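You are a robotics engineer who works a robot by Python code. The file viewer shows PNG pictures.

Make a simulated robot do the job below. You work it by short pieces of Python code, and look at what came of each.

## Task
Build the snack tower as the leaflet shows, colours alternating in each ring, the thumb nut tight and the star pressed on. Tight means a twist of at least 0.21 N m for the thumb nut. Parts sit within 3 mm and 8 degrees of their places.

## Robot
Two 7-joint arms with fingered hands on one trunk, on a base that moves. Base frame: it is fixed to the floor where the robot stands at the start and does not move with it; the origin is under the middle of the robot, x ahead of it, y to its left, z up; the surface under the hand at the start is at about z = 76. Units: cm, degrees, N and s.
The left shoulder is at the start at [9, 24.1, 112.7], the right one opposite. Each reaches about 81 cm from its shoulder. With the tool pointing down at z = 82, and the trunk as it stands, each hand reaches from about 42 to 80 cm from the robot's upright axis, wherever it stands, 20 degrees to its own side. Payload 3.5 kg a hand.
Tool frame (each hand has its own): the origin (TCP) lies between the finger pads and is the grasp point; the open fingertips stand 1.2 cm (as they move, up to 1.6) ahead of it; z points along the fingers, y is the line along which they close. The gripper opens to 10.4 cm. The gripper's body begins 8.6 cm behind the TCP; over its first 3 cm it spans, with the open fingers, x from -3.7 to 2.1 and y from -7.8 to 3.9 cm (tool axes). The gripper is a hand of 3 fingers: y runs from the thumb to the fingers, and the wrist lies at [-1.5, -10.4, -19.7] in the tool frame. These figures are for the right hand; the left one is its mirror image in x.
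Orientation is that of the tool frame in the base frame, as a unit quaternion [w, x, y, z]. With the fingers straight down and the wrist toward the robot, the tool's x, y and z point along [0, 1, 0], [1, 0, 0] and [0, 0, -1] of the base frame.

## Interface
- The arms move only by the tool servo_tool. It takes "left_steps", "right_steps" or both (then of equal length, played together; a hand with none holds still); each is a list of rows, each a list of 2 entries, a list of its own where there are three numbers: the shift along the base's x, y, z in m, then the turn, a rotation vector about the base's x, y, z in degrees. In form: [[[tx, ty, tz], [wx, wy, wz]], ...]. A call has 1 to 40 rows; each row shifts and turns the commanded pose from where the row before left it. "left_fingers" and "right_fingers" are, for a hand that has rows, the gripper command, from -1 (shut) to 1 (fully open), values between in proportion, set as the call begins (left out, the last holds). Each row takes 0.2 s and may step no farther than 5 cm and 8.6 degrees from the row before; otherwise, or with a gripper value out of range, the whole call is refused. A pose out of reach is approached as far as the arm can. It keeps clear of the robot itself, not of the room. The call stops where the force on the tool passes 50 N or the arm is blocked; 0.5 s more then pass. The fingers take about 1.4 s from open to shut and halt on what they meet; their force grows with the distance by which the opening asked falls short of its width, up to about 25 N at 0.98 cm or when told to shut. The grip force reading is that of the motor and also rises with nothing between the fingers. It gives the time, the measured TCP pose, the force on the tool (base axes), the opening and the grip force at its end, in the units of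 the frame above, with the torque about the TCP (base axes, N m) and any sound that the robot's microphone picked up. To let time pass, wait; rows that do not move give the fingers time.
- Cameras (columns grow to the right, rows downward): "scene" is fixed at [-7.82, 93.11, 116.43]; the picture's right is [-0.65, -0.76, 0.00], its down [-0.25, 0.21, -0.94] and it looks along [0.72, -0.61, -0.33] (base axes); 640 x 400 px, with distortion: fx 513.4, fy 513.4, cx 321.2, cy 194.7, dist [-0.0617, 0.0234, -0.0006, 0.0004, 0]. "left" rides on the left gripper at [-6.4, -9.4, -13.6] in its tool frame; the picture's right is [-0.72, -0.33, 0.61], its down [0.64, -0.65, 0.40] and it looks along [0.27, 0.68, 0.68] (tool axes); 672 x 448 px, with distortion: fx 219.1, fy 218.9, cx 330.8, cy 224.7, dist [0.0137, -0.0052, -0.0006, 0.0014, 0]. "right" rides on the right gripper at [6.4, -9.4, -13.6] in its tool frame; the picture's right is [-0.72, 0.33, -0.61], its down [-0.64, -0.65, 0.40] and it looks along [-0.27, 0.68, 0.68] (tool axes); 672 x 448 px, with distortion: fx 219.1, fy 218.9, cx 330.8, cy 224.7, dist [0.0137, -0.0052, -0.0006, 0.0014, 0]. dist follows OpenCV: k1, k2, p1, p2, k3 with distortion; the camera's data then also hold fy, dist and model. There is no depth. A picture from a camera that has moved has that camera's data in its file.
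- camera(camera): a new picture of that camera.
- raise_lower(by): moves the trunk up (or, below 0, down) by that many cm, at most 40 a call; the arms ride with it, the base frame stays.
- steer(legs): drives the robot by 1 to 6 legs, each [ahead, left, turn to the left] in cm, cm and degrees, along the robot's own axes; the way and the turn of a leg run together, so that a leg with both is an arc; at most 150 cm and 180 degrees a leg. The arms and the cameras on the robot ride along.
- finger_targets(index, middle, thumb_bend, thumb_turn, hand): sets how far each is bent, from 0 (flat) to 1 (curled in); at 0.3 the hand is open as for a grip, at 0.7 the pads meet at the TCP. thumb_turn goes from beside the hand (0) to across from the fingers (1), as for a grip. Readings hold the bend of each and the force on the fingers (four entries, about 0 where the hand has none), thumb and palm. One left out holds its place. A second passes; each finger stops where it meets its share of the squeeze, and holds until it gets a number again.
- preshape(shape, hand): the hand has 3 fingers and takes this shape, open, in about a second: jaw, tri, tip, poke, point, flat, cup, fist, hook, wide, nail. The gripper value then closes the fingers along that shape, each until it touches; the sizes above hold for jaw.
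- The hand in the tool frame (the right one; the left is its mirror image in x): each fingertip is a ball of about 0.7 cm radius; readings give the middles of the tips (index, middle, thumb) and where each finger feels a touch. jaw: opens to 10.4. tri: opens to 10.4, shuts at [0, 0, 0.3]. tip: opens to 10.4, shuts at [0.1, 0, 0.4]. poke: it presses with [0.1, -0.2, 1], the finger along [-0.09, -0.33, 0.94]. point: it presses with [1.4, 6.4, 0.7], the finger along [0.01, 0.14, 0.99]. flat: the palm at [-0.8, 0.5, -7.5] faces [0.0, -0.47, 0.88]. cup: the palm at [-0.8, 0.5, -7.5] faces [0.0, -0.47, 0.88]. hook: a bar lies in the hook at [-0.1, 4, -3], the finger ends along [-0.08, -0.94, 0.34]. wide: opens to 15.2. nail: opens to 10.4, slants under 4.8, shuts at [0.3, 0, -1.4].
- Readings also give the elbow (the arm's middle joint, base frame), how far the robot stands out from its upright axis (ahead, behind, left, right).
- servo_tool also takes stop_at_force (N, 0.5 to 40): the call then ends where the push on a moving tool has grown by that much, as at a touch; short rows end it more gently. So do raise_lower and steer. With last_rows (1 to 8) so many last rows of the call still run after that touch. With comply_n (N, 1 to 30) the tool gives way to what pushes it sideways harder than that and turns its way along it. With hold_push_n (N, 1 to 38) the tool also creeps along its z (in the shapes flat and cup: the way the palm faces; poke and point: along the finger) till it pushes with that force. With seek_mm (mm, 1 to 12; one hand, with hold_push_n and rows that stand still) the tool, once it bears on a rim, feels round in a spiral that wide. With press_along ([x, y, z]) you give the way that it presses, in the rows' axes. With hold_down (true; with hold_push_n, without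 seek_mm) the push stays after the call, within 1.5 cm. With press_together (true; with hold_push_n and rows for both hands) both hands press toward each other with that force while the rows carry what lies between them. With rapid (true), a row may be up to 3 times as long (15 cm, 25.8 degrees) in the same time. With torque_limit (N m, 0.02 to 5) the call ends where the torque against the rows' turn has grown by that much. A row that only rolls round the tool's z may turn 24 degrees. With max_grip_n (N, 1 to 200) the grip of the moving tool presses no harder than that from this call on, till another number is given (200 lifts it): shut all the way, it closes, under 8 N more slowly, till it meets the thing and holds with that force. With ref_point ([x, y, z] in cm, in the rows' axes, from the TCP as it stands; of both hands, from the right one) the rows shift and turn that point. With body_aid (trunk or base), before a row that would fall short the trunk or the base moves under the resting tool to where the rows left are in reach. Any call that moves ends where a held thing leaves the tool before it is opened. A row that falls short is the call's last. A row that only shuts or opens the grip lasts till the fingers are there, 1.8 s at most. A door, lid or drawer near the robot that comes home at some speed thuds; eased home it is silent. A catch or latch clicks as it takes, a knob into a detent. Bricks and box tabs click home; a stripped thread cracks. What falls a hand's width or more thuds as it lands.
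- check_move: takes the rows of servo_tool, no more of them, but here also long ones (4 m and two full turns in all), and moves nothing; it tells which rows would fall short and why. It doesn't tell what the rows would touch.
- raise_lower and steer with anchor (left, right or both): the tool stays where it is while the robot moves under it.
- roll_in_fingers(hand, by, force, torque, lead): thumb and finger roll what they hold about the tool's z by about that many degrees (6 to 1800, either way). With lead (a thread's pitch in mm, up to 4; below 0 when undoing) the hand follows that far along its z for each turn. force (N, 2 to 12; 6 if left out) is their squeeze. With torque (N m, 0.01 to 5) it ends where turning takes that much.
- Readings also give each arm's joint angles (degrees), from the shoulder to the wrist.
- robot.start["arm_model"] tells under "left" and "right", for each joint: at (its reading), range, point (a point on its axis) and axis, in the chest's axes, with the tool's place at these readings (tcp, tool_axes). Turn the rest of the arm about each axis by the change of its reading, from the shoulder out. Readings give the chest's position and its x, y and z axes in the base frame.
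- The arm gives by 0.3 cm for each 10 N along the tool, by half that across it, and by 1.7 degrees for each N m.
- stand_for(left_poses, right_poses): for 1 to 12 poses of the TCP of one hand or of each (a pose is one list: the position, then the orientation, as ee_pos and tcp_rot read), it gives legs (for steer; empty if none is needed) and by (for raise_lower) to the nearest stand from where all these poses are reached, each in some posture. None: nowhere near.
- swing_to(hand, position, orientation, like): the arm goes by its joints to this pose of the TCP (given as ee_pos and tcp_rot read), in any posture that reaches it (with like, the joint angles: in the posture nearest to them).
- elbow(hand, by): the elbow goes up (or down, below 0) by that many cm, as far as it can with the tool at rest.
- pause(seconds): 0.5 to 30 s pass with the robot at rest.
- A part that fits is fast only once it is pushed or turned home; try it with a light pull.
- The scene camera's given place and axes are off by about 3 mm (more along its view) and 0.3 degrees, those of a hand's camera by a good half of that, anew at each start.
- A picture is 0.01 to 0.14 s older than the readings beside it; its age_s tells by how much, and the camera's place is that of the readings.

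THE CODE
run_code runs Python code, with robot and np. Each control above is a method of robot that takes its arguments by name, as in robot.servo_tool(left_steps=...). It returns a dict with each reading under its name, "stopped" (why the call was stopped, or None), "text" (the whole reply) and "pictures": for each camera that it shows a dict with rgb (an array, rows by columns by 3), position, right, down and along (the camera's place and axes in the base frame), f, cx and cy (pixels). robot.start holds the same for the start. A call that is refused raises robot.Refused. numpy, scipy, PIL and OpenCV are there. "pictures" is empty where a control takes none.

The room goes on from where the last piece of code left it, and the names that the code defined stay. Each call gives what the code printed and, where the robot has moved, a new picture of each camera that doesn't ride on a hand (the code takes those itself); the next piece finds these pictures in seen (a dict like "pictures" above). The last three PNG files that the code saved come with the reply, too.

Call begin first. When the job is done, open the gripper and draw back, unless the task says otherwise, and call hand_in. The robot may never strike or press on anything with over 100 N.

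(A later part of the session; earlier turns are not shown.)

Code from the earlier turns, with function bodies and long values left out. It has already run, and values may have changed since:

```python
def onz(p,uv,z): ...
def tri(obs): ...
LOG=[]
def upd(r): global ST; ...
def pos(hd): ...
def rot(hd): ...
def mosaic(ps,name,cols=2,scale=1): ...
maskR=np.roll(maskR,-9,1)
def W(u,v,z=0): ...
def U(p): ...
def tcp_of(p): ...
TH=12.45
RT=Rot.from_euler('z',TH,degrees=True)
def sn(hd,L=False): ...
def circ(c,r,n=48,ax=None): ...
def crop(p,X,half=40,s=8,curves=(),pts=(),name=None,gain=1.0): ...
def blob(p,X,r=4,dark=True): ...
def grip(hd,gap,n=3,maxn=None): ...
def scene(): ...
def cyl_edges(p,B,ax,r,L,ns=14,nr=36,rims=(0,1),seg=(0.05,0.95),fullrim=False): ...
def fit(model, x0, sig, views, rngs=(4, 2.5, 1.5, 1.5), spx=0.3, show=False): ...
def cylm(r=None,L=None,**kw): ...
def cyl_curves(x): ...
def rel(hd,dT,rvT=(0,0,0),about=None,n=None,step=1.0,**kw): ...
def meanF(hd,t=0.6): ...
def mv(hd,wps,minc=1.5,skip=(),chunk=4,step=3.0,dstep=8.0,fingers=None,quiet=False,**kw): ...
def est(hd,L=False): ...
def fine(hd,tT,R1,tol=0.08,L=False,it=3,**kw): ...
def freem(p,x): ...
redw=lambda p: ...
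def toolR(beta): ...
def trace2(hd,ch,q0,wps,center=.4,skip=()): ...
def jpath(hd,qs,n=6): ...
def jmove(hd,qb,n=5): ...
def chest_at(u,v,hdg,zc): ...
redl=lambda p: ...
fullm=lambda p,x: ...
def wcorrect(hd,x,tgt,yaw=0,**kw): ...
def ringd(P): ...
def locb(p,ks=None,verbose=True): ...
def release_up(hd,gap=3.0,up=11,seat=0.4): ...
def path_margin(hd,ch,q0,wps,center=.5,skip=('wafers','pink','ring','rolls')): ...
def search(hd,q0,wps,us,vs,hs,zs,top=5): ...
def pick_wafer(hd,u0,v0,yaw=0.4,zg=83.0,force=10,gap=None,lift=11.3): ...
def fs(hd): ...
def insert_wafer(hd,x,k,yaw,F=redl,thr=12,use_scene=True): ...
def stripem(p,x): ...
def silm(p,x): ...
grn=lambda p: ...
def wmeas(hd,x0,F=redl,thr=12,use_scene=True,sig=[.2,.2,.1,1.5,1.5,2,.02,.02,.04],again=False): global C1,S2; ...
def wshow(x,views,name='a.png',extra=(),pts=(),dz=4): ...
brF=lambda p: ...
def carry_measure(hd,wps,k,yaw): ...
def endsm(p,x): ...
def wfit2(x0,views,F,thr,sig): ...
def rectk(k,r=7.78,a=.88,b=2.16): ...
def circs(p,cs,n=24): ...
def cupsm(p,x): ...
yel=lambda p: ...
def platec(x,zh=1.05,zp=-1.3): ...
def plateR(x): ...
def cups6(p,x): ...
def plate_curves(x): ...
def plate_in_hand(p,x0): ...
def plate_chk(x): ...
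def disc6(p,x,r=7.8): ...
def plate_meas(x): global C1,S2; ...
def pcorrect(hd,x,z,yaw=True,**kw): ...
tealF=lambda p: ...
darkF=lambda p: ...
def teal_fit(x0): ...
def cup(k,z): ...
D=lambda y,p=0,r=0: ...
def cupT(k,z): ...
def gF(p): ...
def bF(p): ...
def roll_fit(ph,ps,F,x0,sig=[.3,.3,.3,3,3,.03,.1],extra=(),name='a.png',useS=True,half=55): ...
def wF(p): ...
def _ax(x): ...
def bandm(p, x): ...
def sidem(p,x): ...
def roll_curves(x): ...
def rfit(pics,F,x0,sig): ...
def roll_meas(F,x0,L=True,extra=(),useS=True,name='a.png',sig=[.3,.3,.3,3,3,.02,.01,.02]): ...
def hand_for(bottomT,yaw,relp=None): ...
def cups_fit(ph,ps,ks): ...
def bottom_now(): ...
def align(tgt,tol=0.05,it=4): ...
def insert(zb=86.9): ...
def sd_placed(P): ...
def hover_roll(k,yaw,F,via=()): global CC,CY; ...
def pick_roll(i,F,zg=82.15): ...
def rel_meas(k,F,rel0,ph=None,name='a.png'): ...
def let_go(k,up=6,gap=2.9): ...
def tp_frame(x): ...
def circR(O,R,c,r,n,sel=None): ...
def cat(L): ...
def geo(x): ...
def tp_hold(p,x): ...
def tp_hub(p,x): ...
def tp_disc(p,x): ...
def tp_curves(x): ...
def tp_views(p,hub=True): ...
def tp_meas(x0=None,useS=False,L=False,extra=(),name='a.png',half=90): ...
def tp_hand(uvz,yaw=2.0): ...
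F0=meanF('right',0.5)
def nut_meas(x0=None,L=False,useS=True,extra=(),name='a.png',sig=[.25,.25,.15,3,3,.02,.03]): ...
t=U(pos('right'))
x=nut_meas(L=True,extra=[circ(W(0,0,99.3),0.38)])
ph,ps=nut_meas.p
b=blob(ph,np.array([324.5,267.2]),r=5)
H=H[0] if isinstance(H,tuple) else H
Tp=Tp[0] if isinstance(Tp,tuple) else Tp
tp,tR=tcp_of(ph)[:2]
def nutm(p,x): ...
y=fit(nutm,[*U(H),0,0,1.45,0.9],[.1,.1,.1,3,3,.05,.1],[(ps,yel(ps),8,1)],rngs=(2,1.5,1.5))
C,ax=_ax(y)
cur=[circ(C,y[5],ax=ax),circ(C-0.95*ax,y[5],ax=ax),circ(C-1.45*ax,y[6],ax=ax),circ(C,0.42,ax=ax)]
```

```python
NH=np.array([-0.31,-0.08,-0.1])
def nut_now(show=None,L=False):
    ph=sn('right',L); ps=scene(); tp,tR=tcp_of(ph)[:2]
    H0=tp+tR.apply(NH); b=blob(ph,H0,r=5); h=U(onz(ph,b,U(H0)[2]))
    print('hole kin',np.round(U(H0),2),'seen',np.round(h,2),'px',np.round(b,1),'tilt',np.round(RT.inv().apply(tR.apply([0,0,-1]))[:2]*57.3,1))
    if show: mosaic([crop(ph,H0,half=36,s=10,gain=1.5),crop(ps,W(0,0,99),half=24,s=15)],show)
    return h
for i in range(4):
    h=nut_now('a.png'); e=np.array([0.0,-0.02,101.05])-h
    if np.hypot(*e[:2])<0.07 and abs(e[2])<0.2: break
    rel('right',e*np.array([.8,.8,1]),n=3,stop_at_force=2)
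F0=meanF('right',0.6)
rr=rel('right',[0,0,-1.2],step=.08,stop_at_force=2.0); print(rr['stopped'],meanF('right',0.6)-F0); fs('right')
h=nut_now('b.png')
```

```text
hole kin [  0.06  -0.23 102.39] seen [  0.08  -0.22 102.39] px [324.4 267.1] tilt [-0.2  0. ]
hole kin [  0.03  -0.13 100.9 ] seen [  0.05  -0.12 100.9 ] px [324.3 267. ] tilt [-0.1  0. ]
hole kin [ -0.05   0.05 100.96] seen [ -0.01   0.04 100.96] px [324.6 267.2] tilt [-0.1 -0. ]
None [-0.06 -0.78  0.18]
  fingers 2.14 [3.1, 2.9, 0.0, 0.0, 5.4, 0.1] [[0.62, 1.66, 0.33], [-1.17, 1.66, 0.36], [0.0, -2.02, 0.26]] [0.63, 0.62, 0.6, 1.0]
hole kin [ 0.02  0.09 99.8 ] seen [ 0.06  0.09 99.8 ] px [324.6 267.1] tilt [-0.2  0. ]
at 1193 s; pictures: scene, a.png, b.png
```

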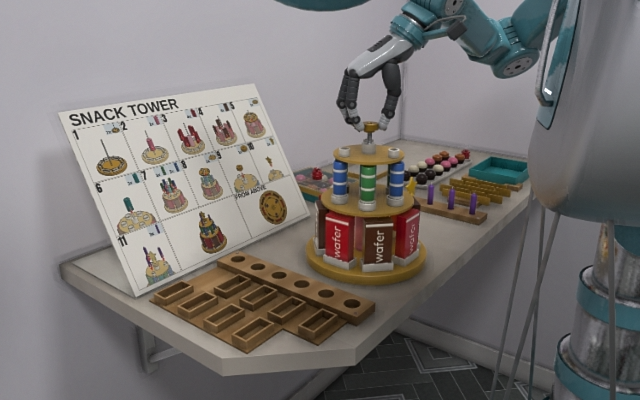

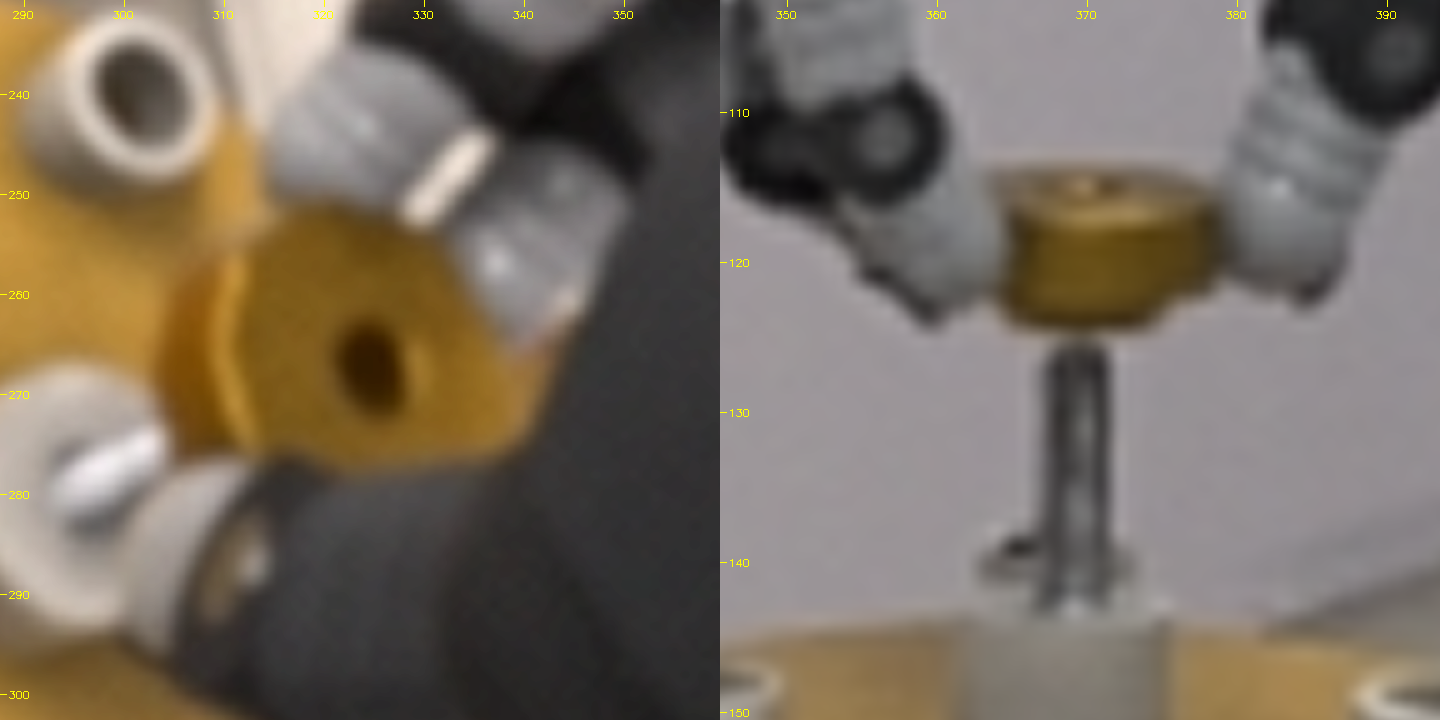

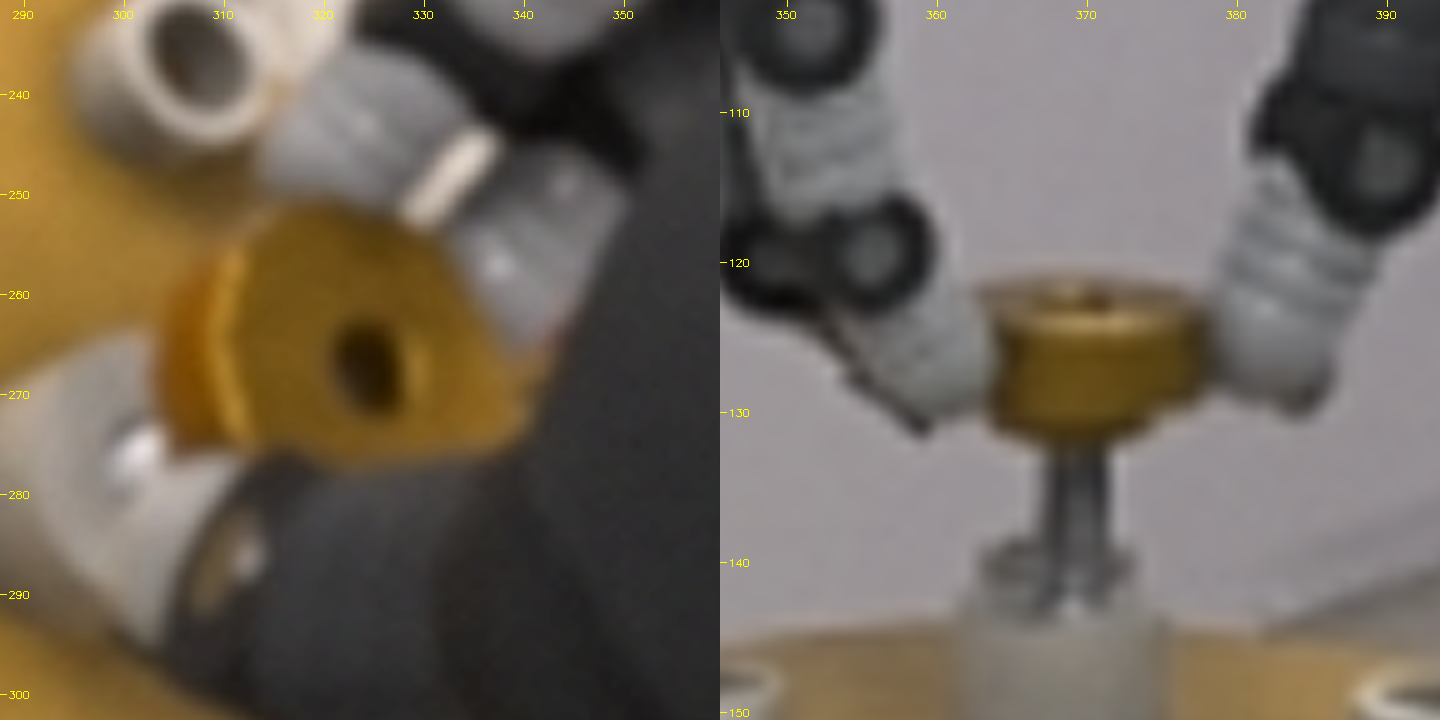

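```python
rr=rel('right',[-0.03,-0.07,-2.0],step=.08,stop_at_force=2.5); print(rr['stopped'],meanF('right',0.6)-F0); fs('right')
print(rr['text'][-600:])
h=nut_now('b.png')
```

```text
stopped in row 23 (right hand): the force on the tool changed by as much as was asked; the commanded pose now lies on the row's line, as far along as the tool got [-0.07 -0.17  1.39]
  fingers 2.15 [3.0, 2.7, 0.1, 0.1, 5.5, 0.0] [[0.71, 1.54, 0.4], [-1.17, 1.66, 0.36], [0.0, -2.02, 0.26]] [0.63, 0.62, 0.6, 1.0]
[-0.26, -1.53, 0.29]]
right_joint angles: [41.0, 31.1, -59.3, 124.5, 27.7, -81.6, 38.4]
right_elbow: [46.52, -1.87, 109.75]
right joints allow a turn about the tool's z of: [50.0, -220.0]
trunk travel left (down, up): [-40.0, 35.4]
robot x, y, heading: [10.86, 22.74, 25.0]
stands out: [55.9, 24.0, 52.5, 44.6]
chest position: [12.87, 23.94, 130.51]
chest axes: [[0.9049, 0.4212, -0.0616], [-0.422, 0.9066, 0.0], [0.0558, 0.026, 0.9981]]
stopped in row 23 (right hand): the force on the tool changed by as much as was asked; the commanded pose now lies on the row's line, as far along as the tool got
hole kin [-0.05 -0.06 98.33] seen [-0.49 -0.48 98.33] px [321.4 273.2] tilt [-0.2 -0.1]
at 1199 s; pictures: scene, b.png
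```

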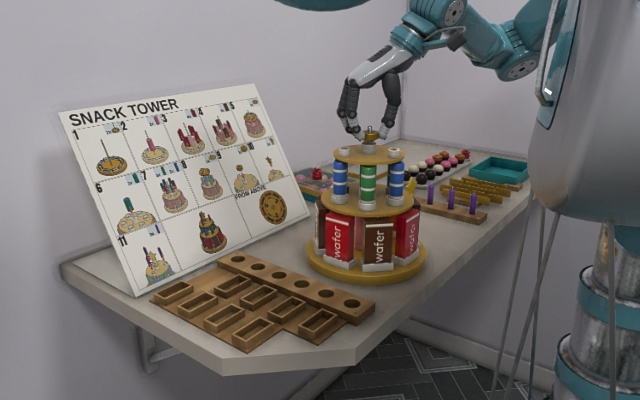

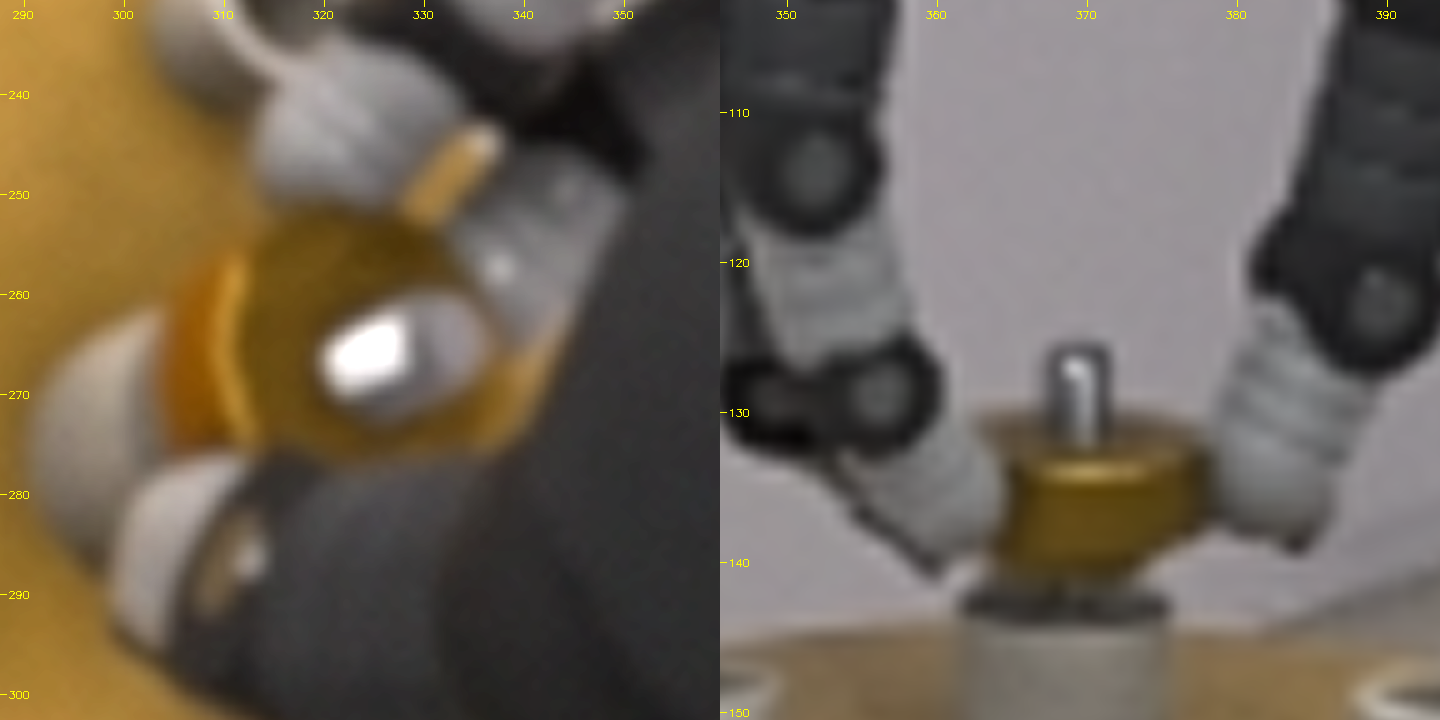

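```python
def rodoff(hd='right'):
    ph=sn(hd,False); tp,tR=tcp_of(ph)[:2]; d=W(0,-0.02,0)-tp; d[2]=0; return d
def turn(deg,n,dz=0.0,hd='right',off=None,**kw):
    off=rot(hd).apply([NH[0],NH[1],0]) if off is None else off
    rows=[[[0,0,dz/n/100],[0,0,deg/n]] for i in range(n)]
    r=upd(robot.servo_tool(**{hd+'_steps':rows},ref_point=[float(a) for a in off],**kw))
    return r
def ft(hd='right',t=0.6):
    F=meanF(hd,t); e=rot(hd).apply([0,1,0]); 
    print('yaw %.1f'%(np.degrees(np.arctan2(e[1],e[0]))-TH),'T',np.round(U(pos(hd)),2),'F',np.round(F-F0,1),'tq',ST[hd+'_ft_torque'],'ff',ST[hd+'_finger forces'],'gap',ST[hd+'_finger_gap'])
ft()
rel('right',[0.03,0.03,0.08],n=1); ft()
for i in range(3):
    r=turn(38,6,stop_at_force=5); print(ST['stopped']); ft()
h=nut_now('b.png')
```

```text
yaw 45.1 T [-0.22  0.21 98.22] F [0.3 0.1 1.3] tq [-0.03, -0.02, 0.01] ff [3.0, 2.8, 0.0, 0.0, 5.5, 0.0] gap 2.17
yaw 45.1 T [-0.1   0.34 98.28] F [-1.8  0.1  0.6] tq [0.01, -0.02, 0.02] ff [3.5, 2.9, 0.1, 0.0, 6.5, 0.1] gap 2.18
None
yaw 82.9 T [-0.4   0.09 98.18] F [-3.5 -1.   0.7] tq [0.0, 0.01, -0.07] ff [2.3, 4.6, 0.0, 0.0, 9.6, 0.0] gap 1.98
stopped in row 6 (right hand): the force on the tool changed by as much as was asked; the commanded pose now lies on the row's line, as far along as the tool got
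yaw 114.4 T [-0.61 -0.15 98.12] F [-6.7 -5.5  2.4] tq [-0.05, -0.03, -0.12] ff [1.0, 4.6, 0.1, 0.1, 12.1, 0.0] gap 2.12
stopped in row 5 (right hand): the force on the tool changed by as much as was asked; the commanded pose now lies on the row's line, as far along as the tool got
yaw 133.0 T [-0.49 -0.44 98.16] F [-1.9 -7.5  0.7] tq [-0.01, 0.0, -0.08] ff [0.0, 2.7, 0.1, 0.1, 8.7, 0.0] gap 1.35
hole kin [-0.33 -0.24 98.22] seen [-0.81 -0.56 98.22] px [319.4 262.1] tilt [ 0.2 -0.3]
at 1208 s; pictures: scene, b.png
```

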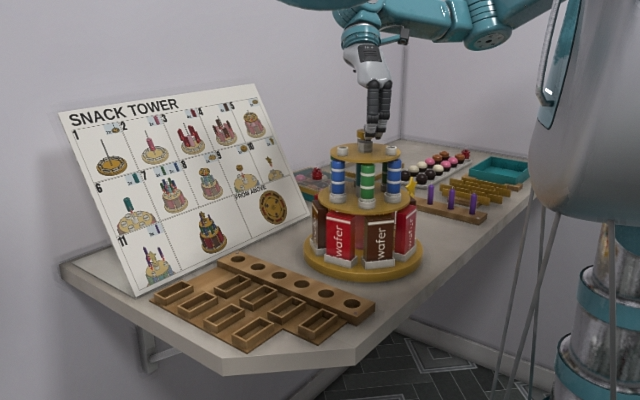

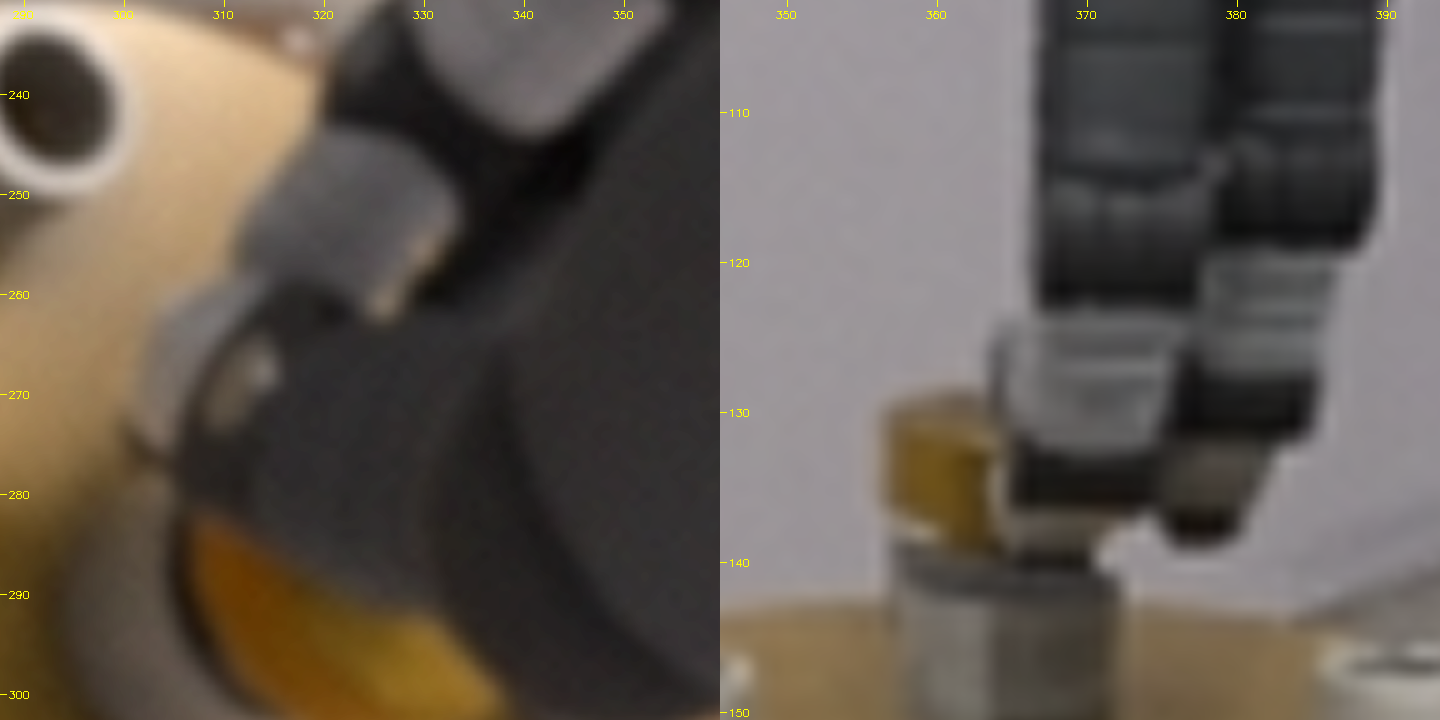

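```python
ps2=scene(); fs('right'); print(ST.get('right_touch'), ST.get('heard'))
mosaic([crop(ps,W(0,0,87),half=85,s=4),crop(ps2,W(0,0,87),half=85,s=4)],'a.png')
ph2=sn('right',False)
crop(ph2,W(0,0,97),half=100,s=4,gain=1.4,name='b.png')
for l in LOG[-8:]: print(str(l)[:300])
```

```text
fingers 1.17 [0.1, 2.1, 0.0, 0.0, 8.0, 0.0] [[0.53, 0.52, 0.09], [-1.1, 1.04, 0.29], [0.73, -0.81, 0.12]] [0.71, 0.68, 0.65, 0.99]
[None, [-1.17, 0.53, 0.31], [0.15, -1.08, 0.64]] thud
time_s: 1202.5
left_ee_pos: [45.51, 67.12, 120.28]
left_tcp_rot: [-0.001, 0.796, 0.606, 0.002]
left_force: [0.6, 0.2, 0.2]
left_ft_torque: [-0.02, 0.02, 0.05]
left_finger_gap: 2.7
left_gripper_force: 0.0
left_shape: jaw
left_bend: [0.6, 0.6, 0.6, 1.0]
left_finger forces: [0.1, 0.1, 0.0, 0.0, 0.0, 0.
time_s: 1203.1
left_ee_pos: [45.53, 67.11, 120.28]
left_tcp_rot: [-0.001, 0.796, 0.606, 0.002]
left_force: [0.5, -0.3, -0.2]
left_mean force: [0.51, -0.16, 0.12]
left_ft_torque: [0.0, -0.01, 0.0]
left_finger_gap: 2.7
left_gripper_force: 0.2
left_shape: jaw
left_bend: [0.6, 0.6, 0.6, 1.0]
left_finger
time_s: 1204.9
left_ee_pos: [45.57, 67.03, 120.26]
left_tcp_rot: [-0.001, 0.796, 0.606, 0.002]
left_force: [0.4, 0.1, -0.6]
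left_ft_torque: [-0.02, -0.01, 0.04]
left_finger_gap: 2.7
left_gripper_force: 0.0
left_shape: jaw
left_bend: [0.6, 0.6, 0.6, 1.0]
left_finger forces: [0.0, 0.0, 0.0, 0.0, 0.0, 
time_s: 1205.6
left_ee_pos: [45.58, 67.05, 120.25]
left_tcp_rot: [-0.001, 0.796, 0.606, 0.002]
left_force: [-0.4, 0.2, 0.2]
left_mean force: [-0.15, 0.17, 0.03]
left_ft_torque: [-0.01, -0.02, 0.0]
left_finger_gap: 2.7
left_gripper_force: 0.1
left_shape: jaw
left_bend: [0.6, 0.6, 0.6, 1.0]
left_finge
time_s: 1207.0
left_ee_pos: [45.56, 67.03, 120.47]
left_tcp_rot: [-0.001, 0.796, 0.606, 0.002]
left_force: [-0.2, 0.8, 0.2]
left_ft_torque: [-0.01, 0.0, 0.02]
left_finger_gap: 2.7
left_gripper_force: 0.0
left_shape: jaw
left_bend: [0.6, 0.6, 0.6, 1.0]
left_finger forces: [0.0, 0.0, 0.1, 0.0, 0.0, 0.
time_s: 1207.7
left_ee_pos: [45.52, 67.02, 120.5]
left_tcp_rot: [-0.001, 0.796, 0.606, 0.002]
left_force: [-0.5, 1.0, 0.0]
left_mean force: [-0.17, -0.07, 0.02]
left_ft_torque: [0.01, -0.03, 0.0]
left_finger_gap: 2.7
left_gripper_force: 0.1
left_shape: jaw
left_bend: [0.6, 0.6, 0.6, 1.0]
left_finger
time_s: 1208.2
left_ee_pos: [45.56, 67.01, 120.23]
left_tcp_rot: [-0.001, 0.796, 0.606, 0.002]
left_force: [0.0, 0.6, 0.8]
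left_mean force: [0.35, -0.22, 0.29]
left_ft_torque: [0.04, -0.02, -0.02]
left_finger_gap: 2.7
left_gripper_force: 0.0
left_shape: jaw
left_bend: [0.6, 0.6, 0.6, 1.0]
left_finge
time_s: 1208.9
left_ee_pos: [45.57, 67.0, 120.24]
left_tcp_rot: [-0.001, 0.796, 0.606, 0.002]
left_force: [2.0, -0.5, 0.3]
left_mean force: [0.03, -0.16, 0.16]
left_ft_torque: [0.01, 0.03, -0.05]
left_finger_gap: 2.7
left_gripper_force: 0.1
left_shape: jaw
left_bend: [0.6, 0.6, 0.6, 1.0]
left_finger
at 1209 s; pictures: scene, a.png, b.png
```

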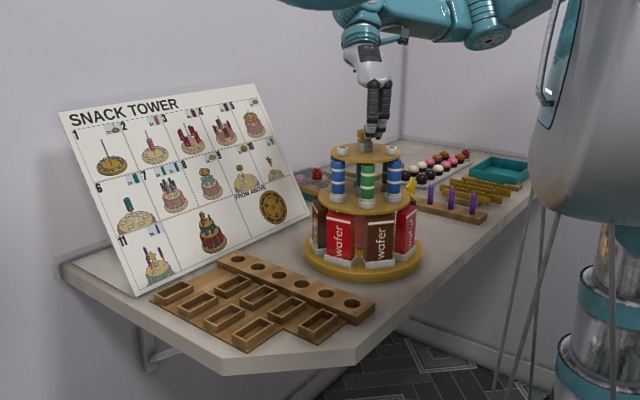

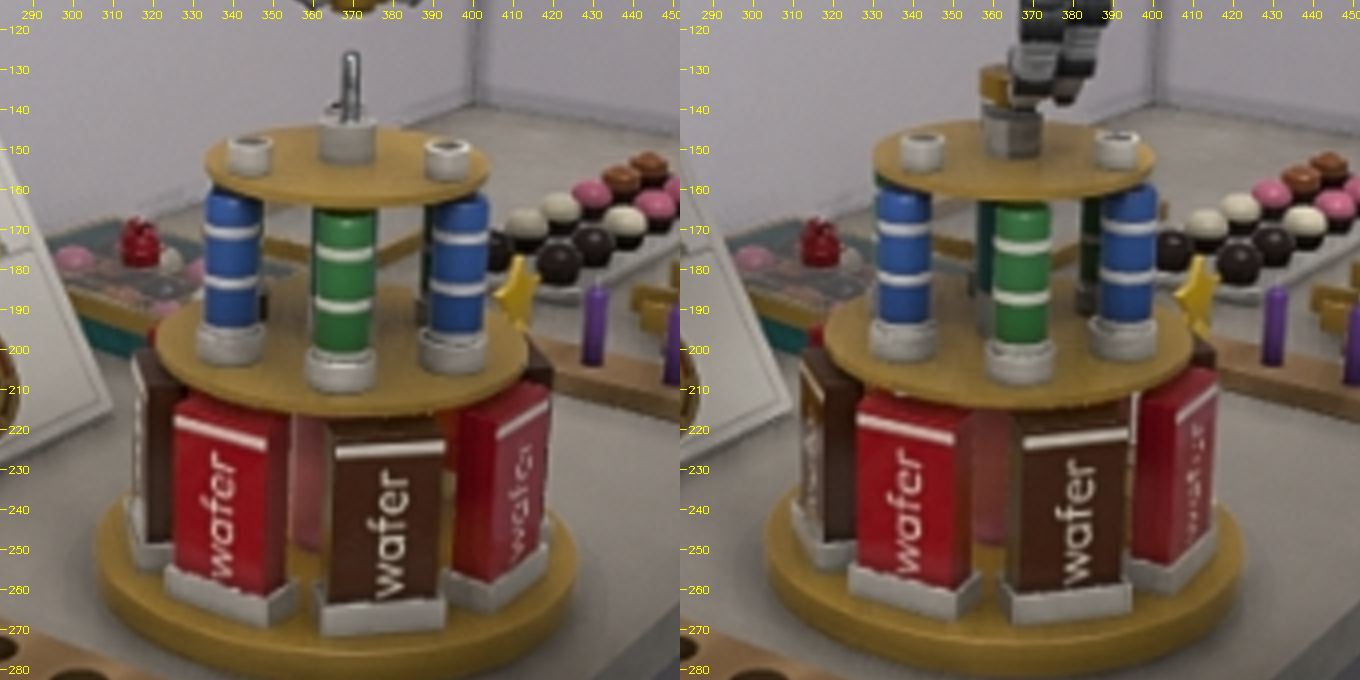

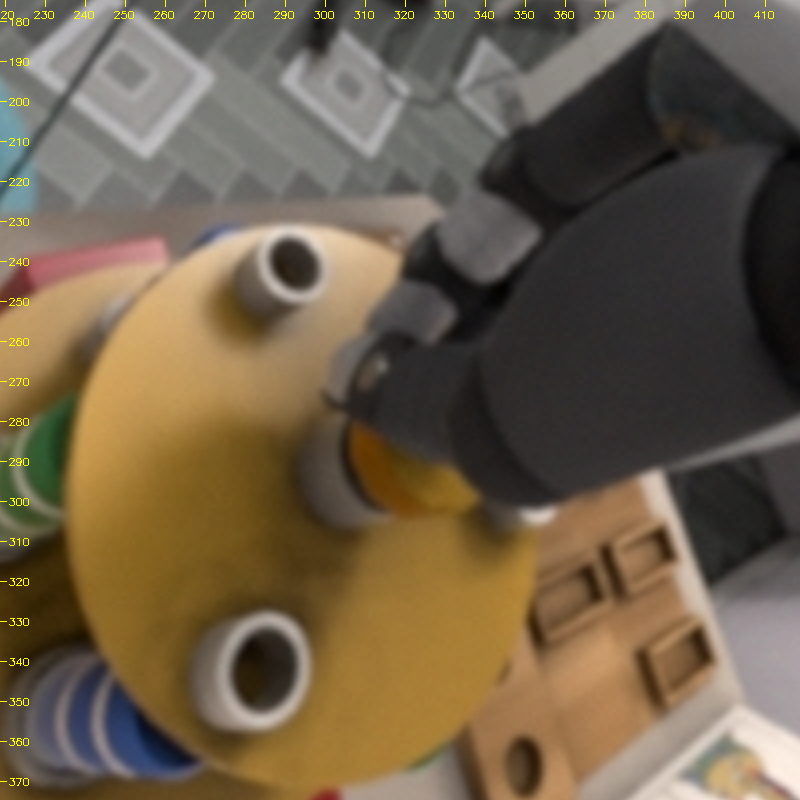

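```python
print([ (l.split('\n')[0],[x for x in l.split('\n') if 'heard' in x]) for l in LOG[-40:] if 'heard' in l])
ST.pop('heard',None)
d=np.array([np.cos(np.radians(235)),np.sin(np.radians(235)),0])
for i in range(3):
    rel('right',0.45*d,n=3); ft(); fs('right')
    if np.linalg.norm((ST['right_mean force']-F0)[:2])<1.0: break
ps2=scene(); ph2=sn('right',False)
mosaic([crop(ph2,W(0,0,97),half=60,s=6,gain=1.4),crop(ps2,W(0,0,97),half=36,s=10)],'b.png')
```

```text
[]
yaw 133.2 T [-0.73 -0.66 98.22] F [-3.  -1.3 -0.2] tq [-0.01, 0.02, -0.02] ff [0.1, 3.6, 0.0, 0.0, 0.0, 0.1] gap 0.5
  fingers 0.5 [0.1, 3.6, 0.0, 0.0, 0.0, 0.1] [[0.6, 0.42, 0.22], [-1.08, 0.93, 0.39], [0.55, -0.72, 0.23]] [0.71, 0.68, 0.68, 0.99]
yaw 133.2 T [-0.98 -0.94 98.14] F [-2.3  3.2 -0.1] tq [-0.01, 0.01, 0.03] ff [0.0, 4.4, 0.0, 0.1, 0.0, 0.0] gap 0.33
  fingers 0.33 [0.0, 4.4, 0.0, 0.1, 0.0, 0.0] [[0.57, 0.51, 0.3], [-1.07, 0.95, 0.42], [0.43, -0.65, 0.21]] [0.71, 0.68, 0.68, 1.0]
yaw 133.3 T [-1.48 -1.08 98.26] F [-2.1  1.6 -0.3] tq [0.02, -0.04, 0.02] ff [0.0, 2.5, 0.0, 0.0, 0.0, 0.0] gap 0.26
  fingers 0.26 [0.0, 2.5, 0.0, 0.0, 0.0, 0.0] [[0.6, 0.49, 0.28], [-1.07, 0.62, 0.37], [0.34, -0.54, 0.06]] [0.71, 0.7, 0.68, 1.0]
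at 1214 s; pictures: scene, b.png
```

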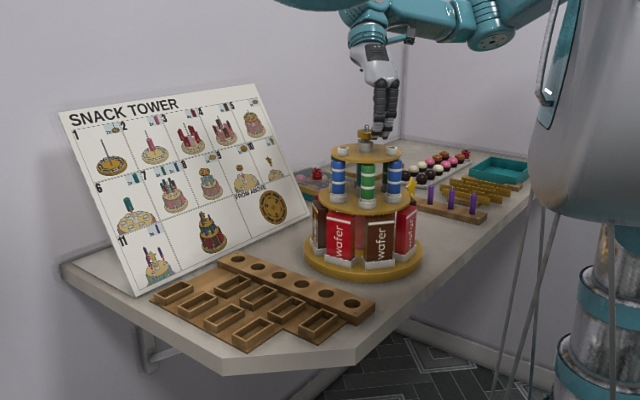

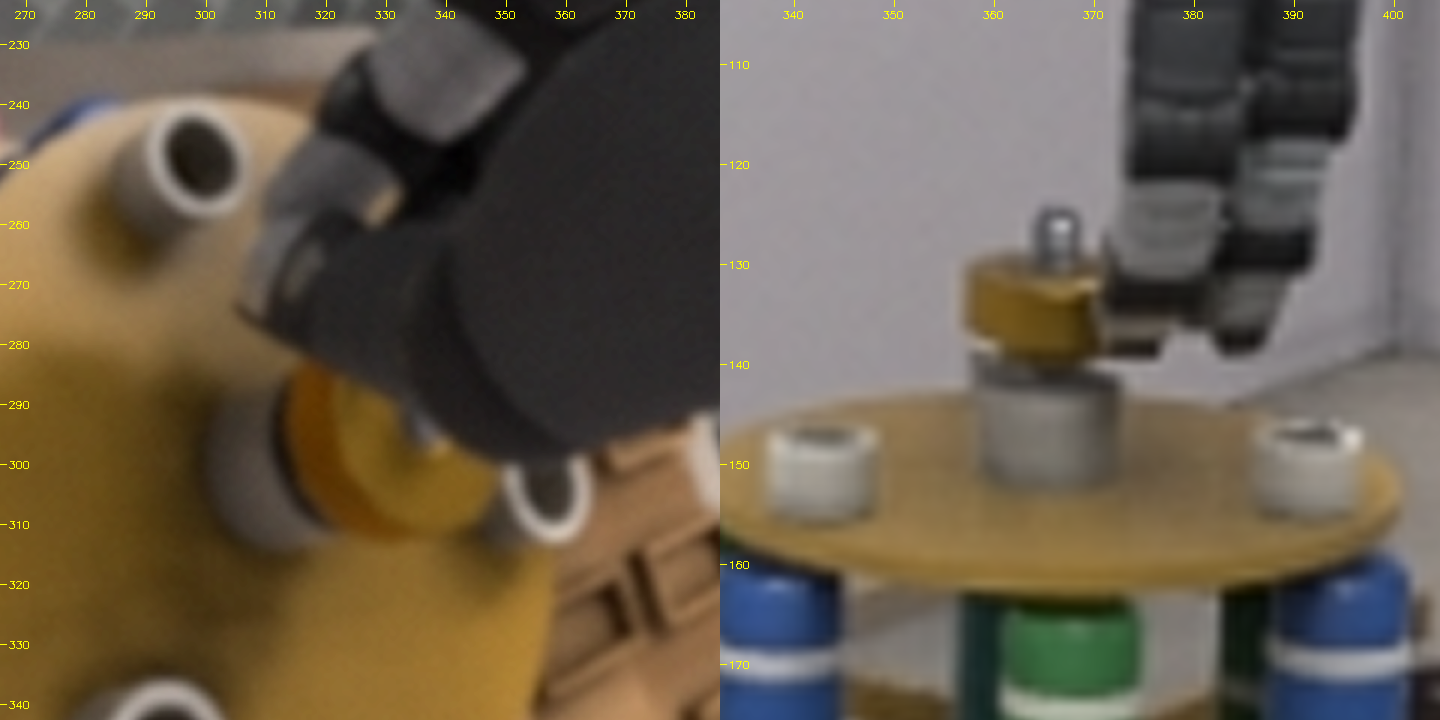

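```python
d=np.array([np.cos(np.radians(165)),np.sin(np.radians(165)),0])
rel('right',0.9*d,n=4); ft()
if max(ST['right_finger forces'])<1.0:
    rr=rel('right',[0,0,5],step=.5,stop_at_force=3); print(rr['stopped'])
    grip('right',4.6,n=4)
    ok=mv('right',[(W(2,-1,104),D(120))],minc=0.8)
    ph=sn('right',True); ps=scene(); ph['mask']=maskR
    x=fit(tp_hold,[0.9,-0.3,94.5,0,0,6],[.5,.5,.1,2,2,4],tp_views(ph)+[(ps,yel(ps),12,1,tp_disc)],rngs=(6,4,2,1.5,1.5)); print(np.round(x,2),fit.info)
    mosaic([crop(ph,W(1,0,96),half=72,s=5,gain=1.3,curves=tp_curves(x)),crop(ps,W(1,0,95),half=45,s=8,curves=tp_curves(x))],'a.png')
```

```text
yaw 133.2 T [-2.13 -0.89 98.28] F [ 0.  -0.1  0.1] tq [-0.02, 0.0, 0.03] ff [0.0, 0.0, 0.0, 0.0, 0.0, 0.1] gap 0.01
None
right T [  1.93  -1.   103.85] yaw 119.9 z [-0.    0.01 -1.  ] F [0.2, 0.2, 0.1] gap 4.58 gf 0.0 J [ 62.  31. -59.  97.  93. -82. -51.] elb [ -5. -34. 117.] stop: None
   worst (5.3, 'rod', 'f1')
loc n 166 med 0.40 corr [ 0.02  0.03  0.04 -0.02 -0.02 -0.03]
[ 0.93 -0.42 94.46 -0.31  0.11  8.91] ([37, 37, 0, 52], 0.19)
at 1222 s; pictures: scene, a.png
```

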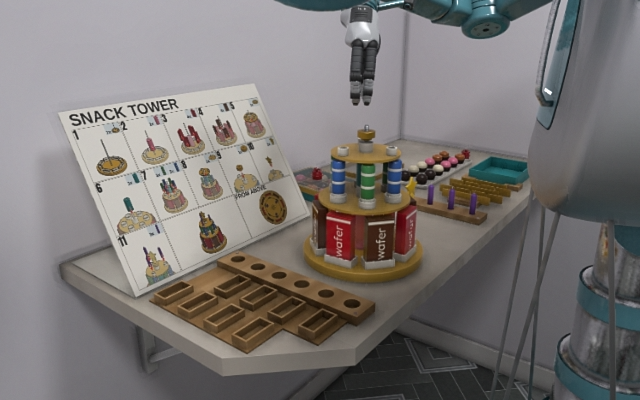

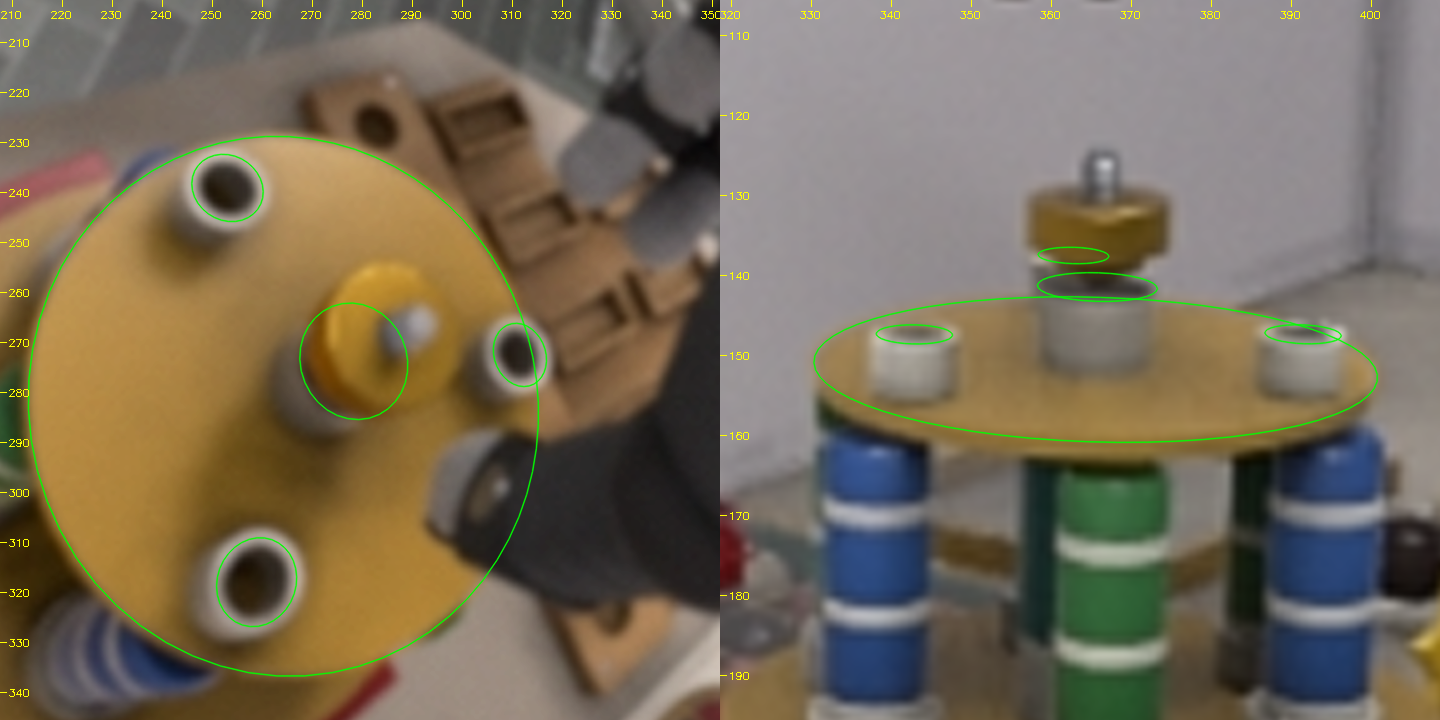

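```python
Tp=tri([(ph,np.array([290.7,266.6])),(ps,np.array([366.4,124.7]))]); print(U(Tp[0]),Tp[1])
y=fit(nutm,[0.93,-0.42,98.33,0,0,1.42,0.85],[.2,.2,.1,.5,.5,.05,.1],[(ps,yel(ps),8,1)],rngs=(2,1.5,1.5)); print(np.round(y,2),fit.info)
PS_before=ps
r=upd(robot.preshape(shape='tip',hand='right')); fs('right')
grip('right',4.4,n=5); fs('right')
print(ST['right_shape'])
ph=sn('right',False); ps=scene()
mosaic([crop(ph,pos('right'),half=90,s=4,gain=1.4),crop(ps,pos('right')-[0,0,1],half=45,s=8)],'a.png')
```

```text
[ 0.91 -0.52 99.23] [array([0.2, 0.1]), array([0.2, 0.1])]
[ 0.99 -0.51 98.43  0.05  0.07  1.39  0.84] ([52], 0.07)
  fingers 9.11 [0.0, 0.1, 0.0, 0.1, 0.0, 0.1] [[0.05, 5.79, 0.23], [-0.92, -0.41, -4.51], [0.05, -5.82, 0.24]] [0.32, 0.92, 0.34, 0.98]
  fingers 4.35 [0.0, 0.1, 0.1, 0.1, 0.0, 0.1] [[0.0, 2.94, 0.45], [-0.9, -0.39, -4.72], [-0.06, -3.04, 0.3]] [0.53, 0.93, 0.54, 1.0]
tip
at 1226 s; pictures: scene, a.png
```

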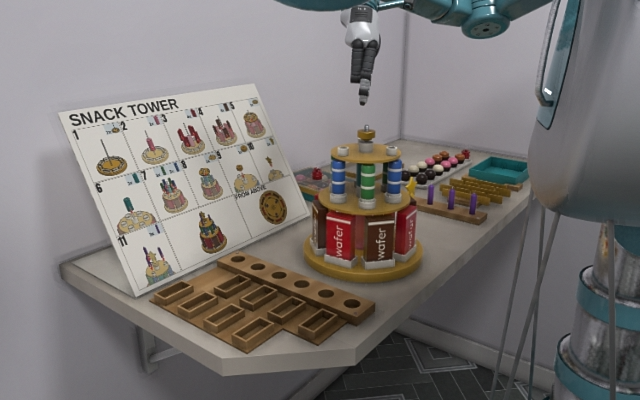

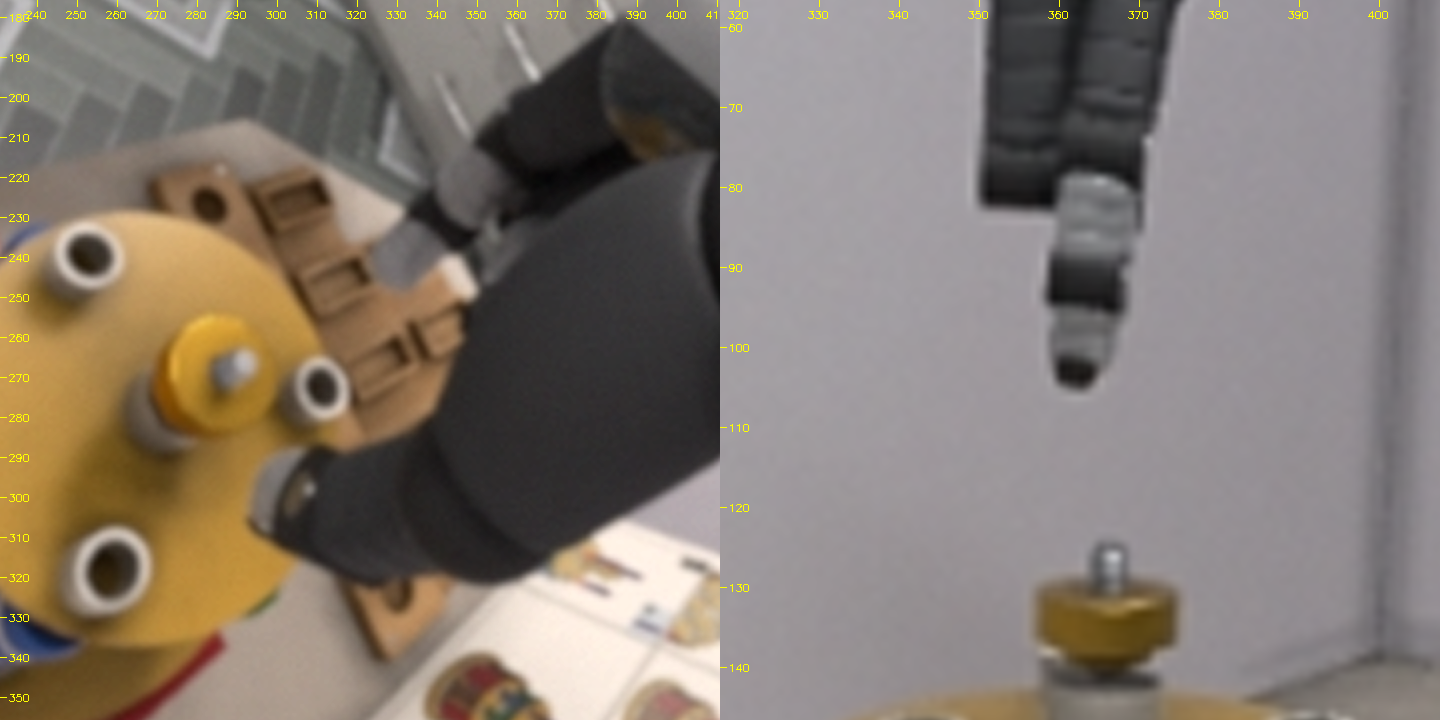

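```python
AX=np.array([0.93,-0.48]); Rg=D(120)
fine('right',[*AX,101.0],Rg,tol=0.1)
F0=meanF('right',0.6)
rr=rel('right',[0,0,-2.75],step=.3,stop_at_force=2.5); print(rr['stopped'])
fine('right',[*AX,98.25],Rg,tol=0.07,stop_at_force=2.5)
ft(); fs('right'); print(np.round(est('right')[0],2))
def look(name='a.png',z=98):
    ph=sn('right',False); ps=scene()
    mosaic([crop(ph,W(*AX,z),half=45,s=8,gain=1.5,pts=[W(*AX,99.3)]),crop(ps,W(*AX,z),half=30,s=12,pts=[W(*AX,99.3)])],name); return ph,ps
ph,ps=look()
```

```text
None
yaw 119.6 T [ 1.03 -0.45 98.  ] F [-0.3 -0.3 -0.3] tq [0.01, 0.01, 0.0] ff [0.1, 0.0, 0.0, 0.1, 0.0, 0.0] gap 4.35
  fingers 4.35 [0.1, 0.0, 0.0, 0.1, 0.0, 0.0] [[0.0, 2.94, 0.45], [-0.9, -0.39, -4.72], [-0.06, -3.04, 0.3]] [0.53, 0.93, 0.54, 1.0]
[ 1.01 -0.43 98.1 ]
at 1238 s; pictures: scene, a.png
```

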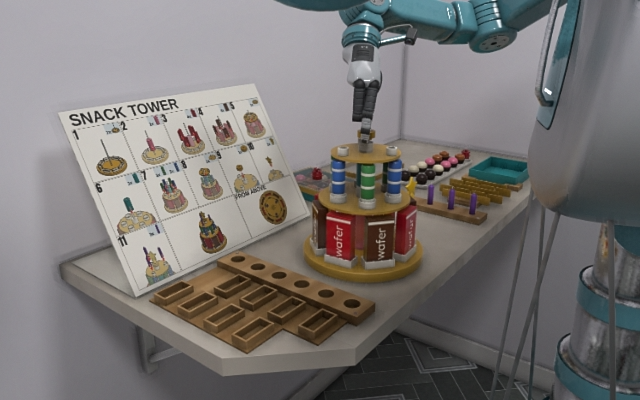

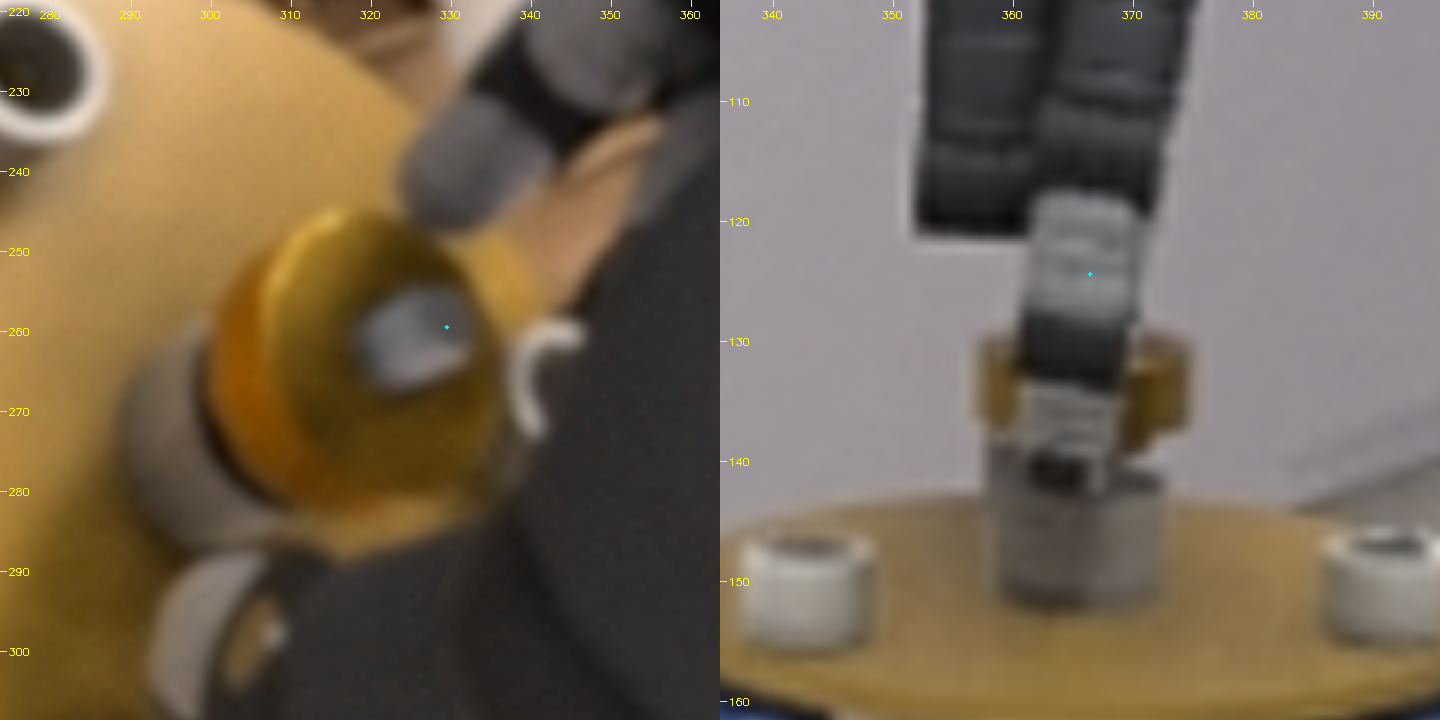

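```python
rel('right',[-0.1,-0.06,0.15],n=2); print(np.round(est('right')[0],2))
grip('right',None,n=8,maxn=5); ft(); fs('right'); print(ST['right_touch'])
ph,ps=look()
```

```text
[ 0.88 -0.5  98.21]
yaw 119.6 T [ 0.82 -0.53 98.28] F [-1.   1.6 -0.3] tq [0.06, 0.0, -0.01] ff [6.0, 0.0, 0.0, 0.1, 4.0, 0.1] gap 2.36
  fingers 2.36 [6.0, 0.0, 0.0, 0.1, 4.0, 0.1] [[0.06, 1.99, 0.43], [-0.9, -0.21, -5.74], [0.01, -1.92, 0.3]] [0.6, 1.0, 0.61, 1.0]
[[0.14, 1.45, 0.37], None, [-0.07, -1.39, 0.28]]
at 1243 s; pictures: scene, a.png
```

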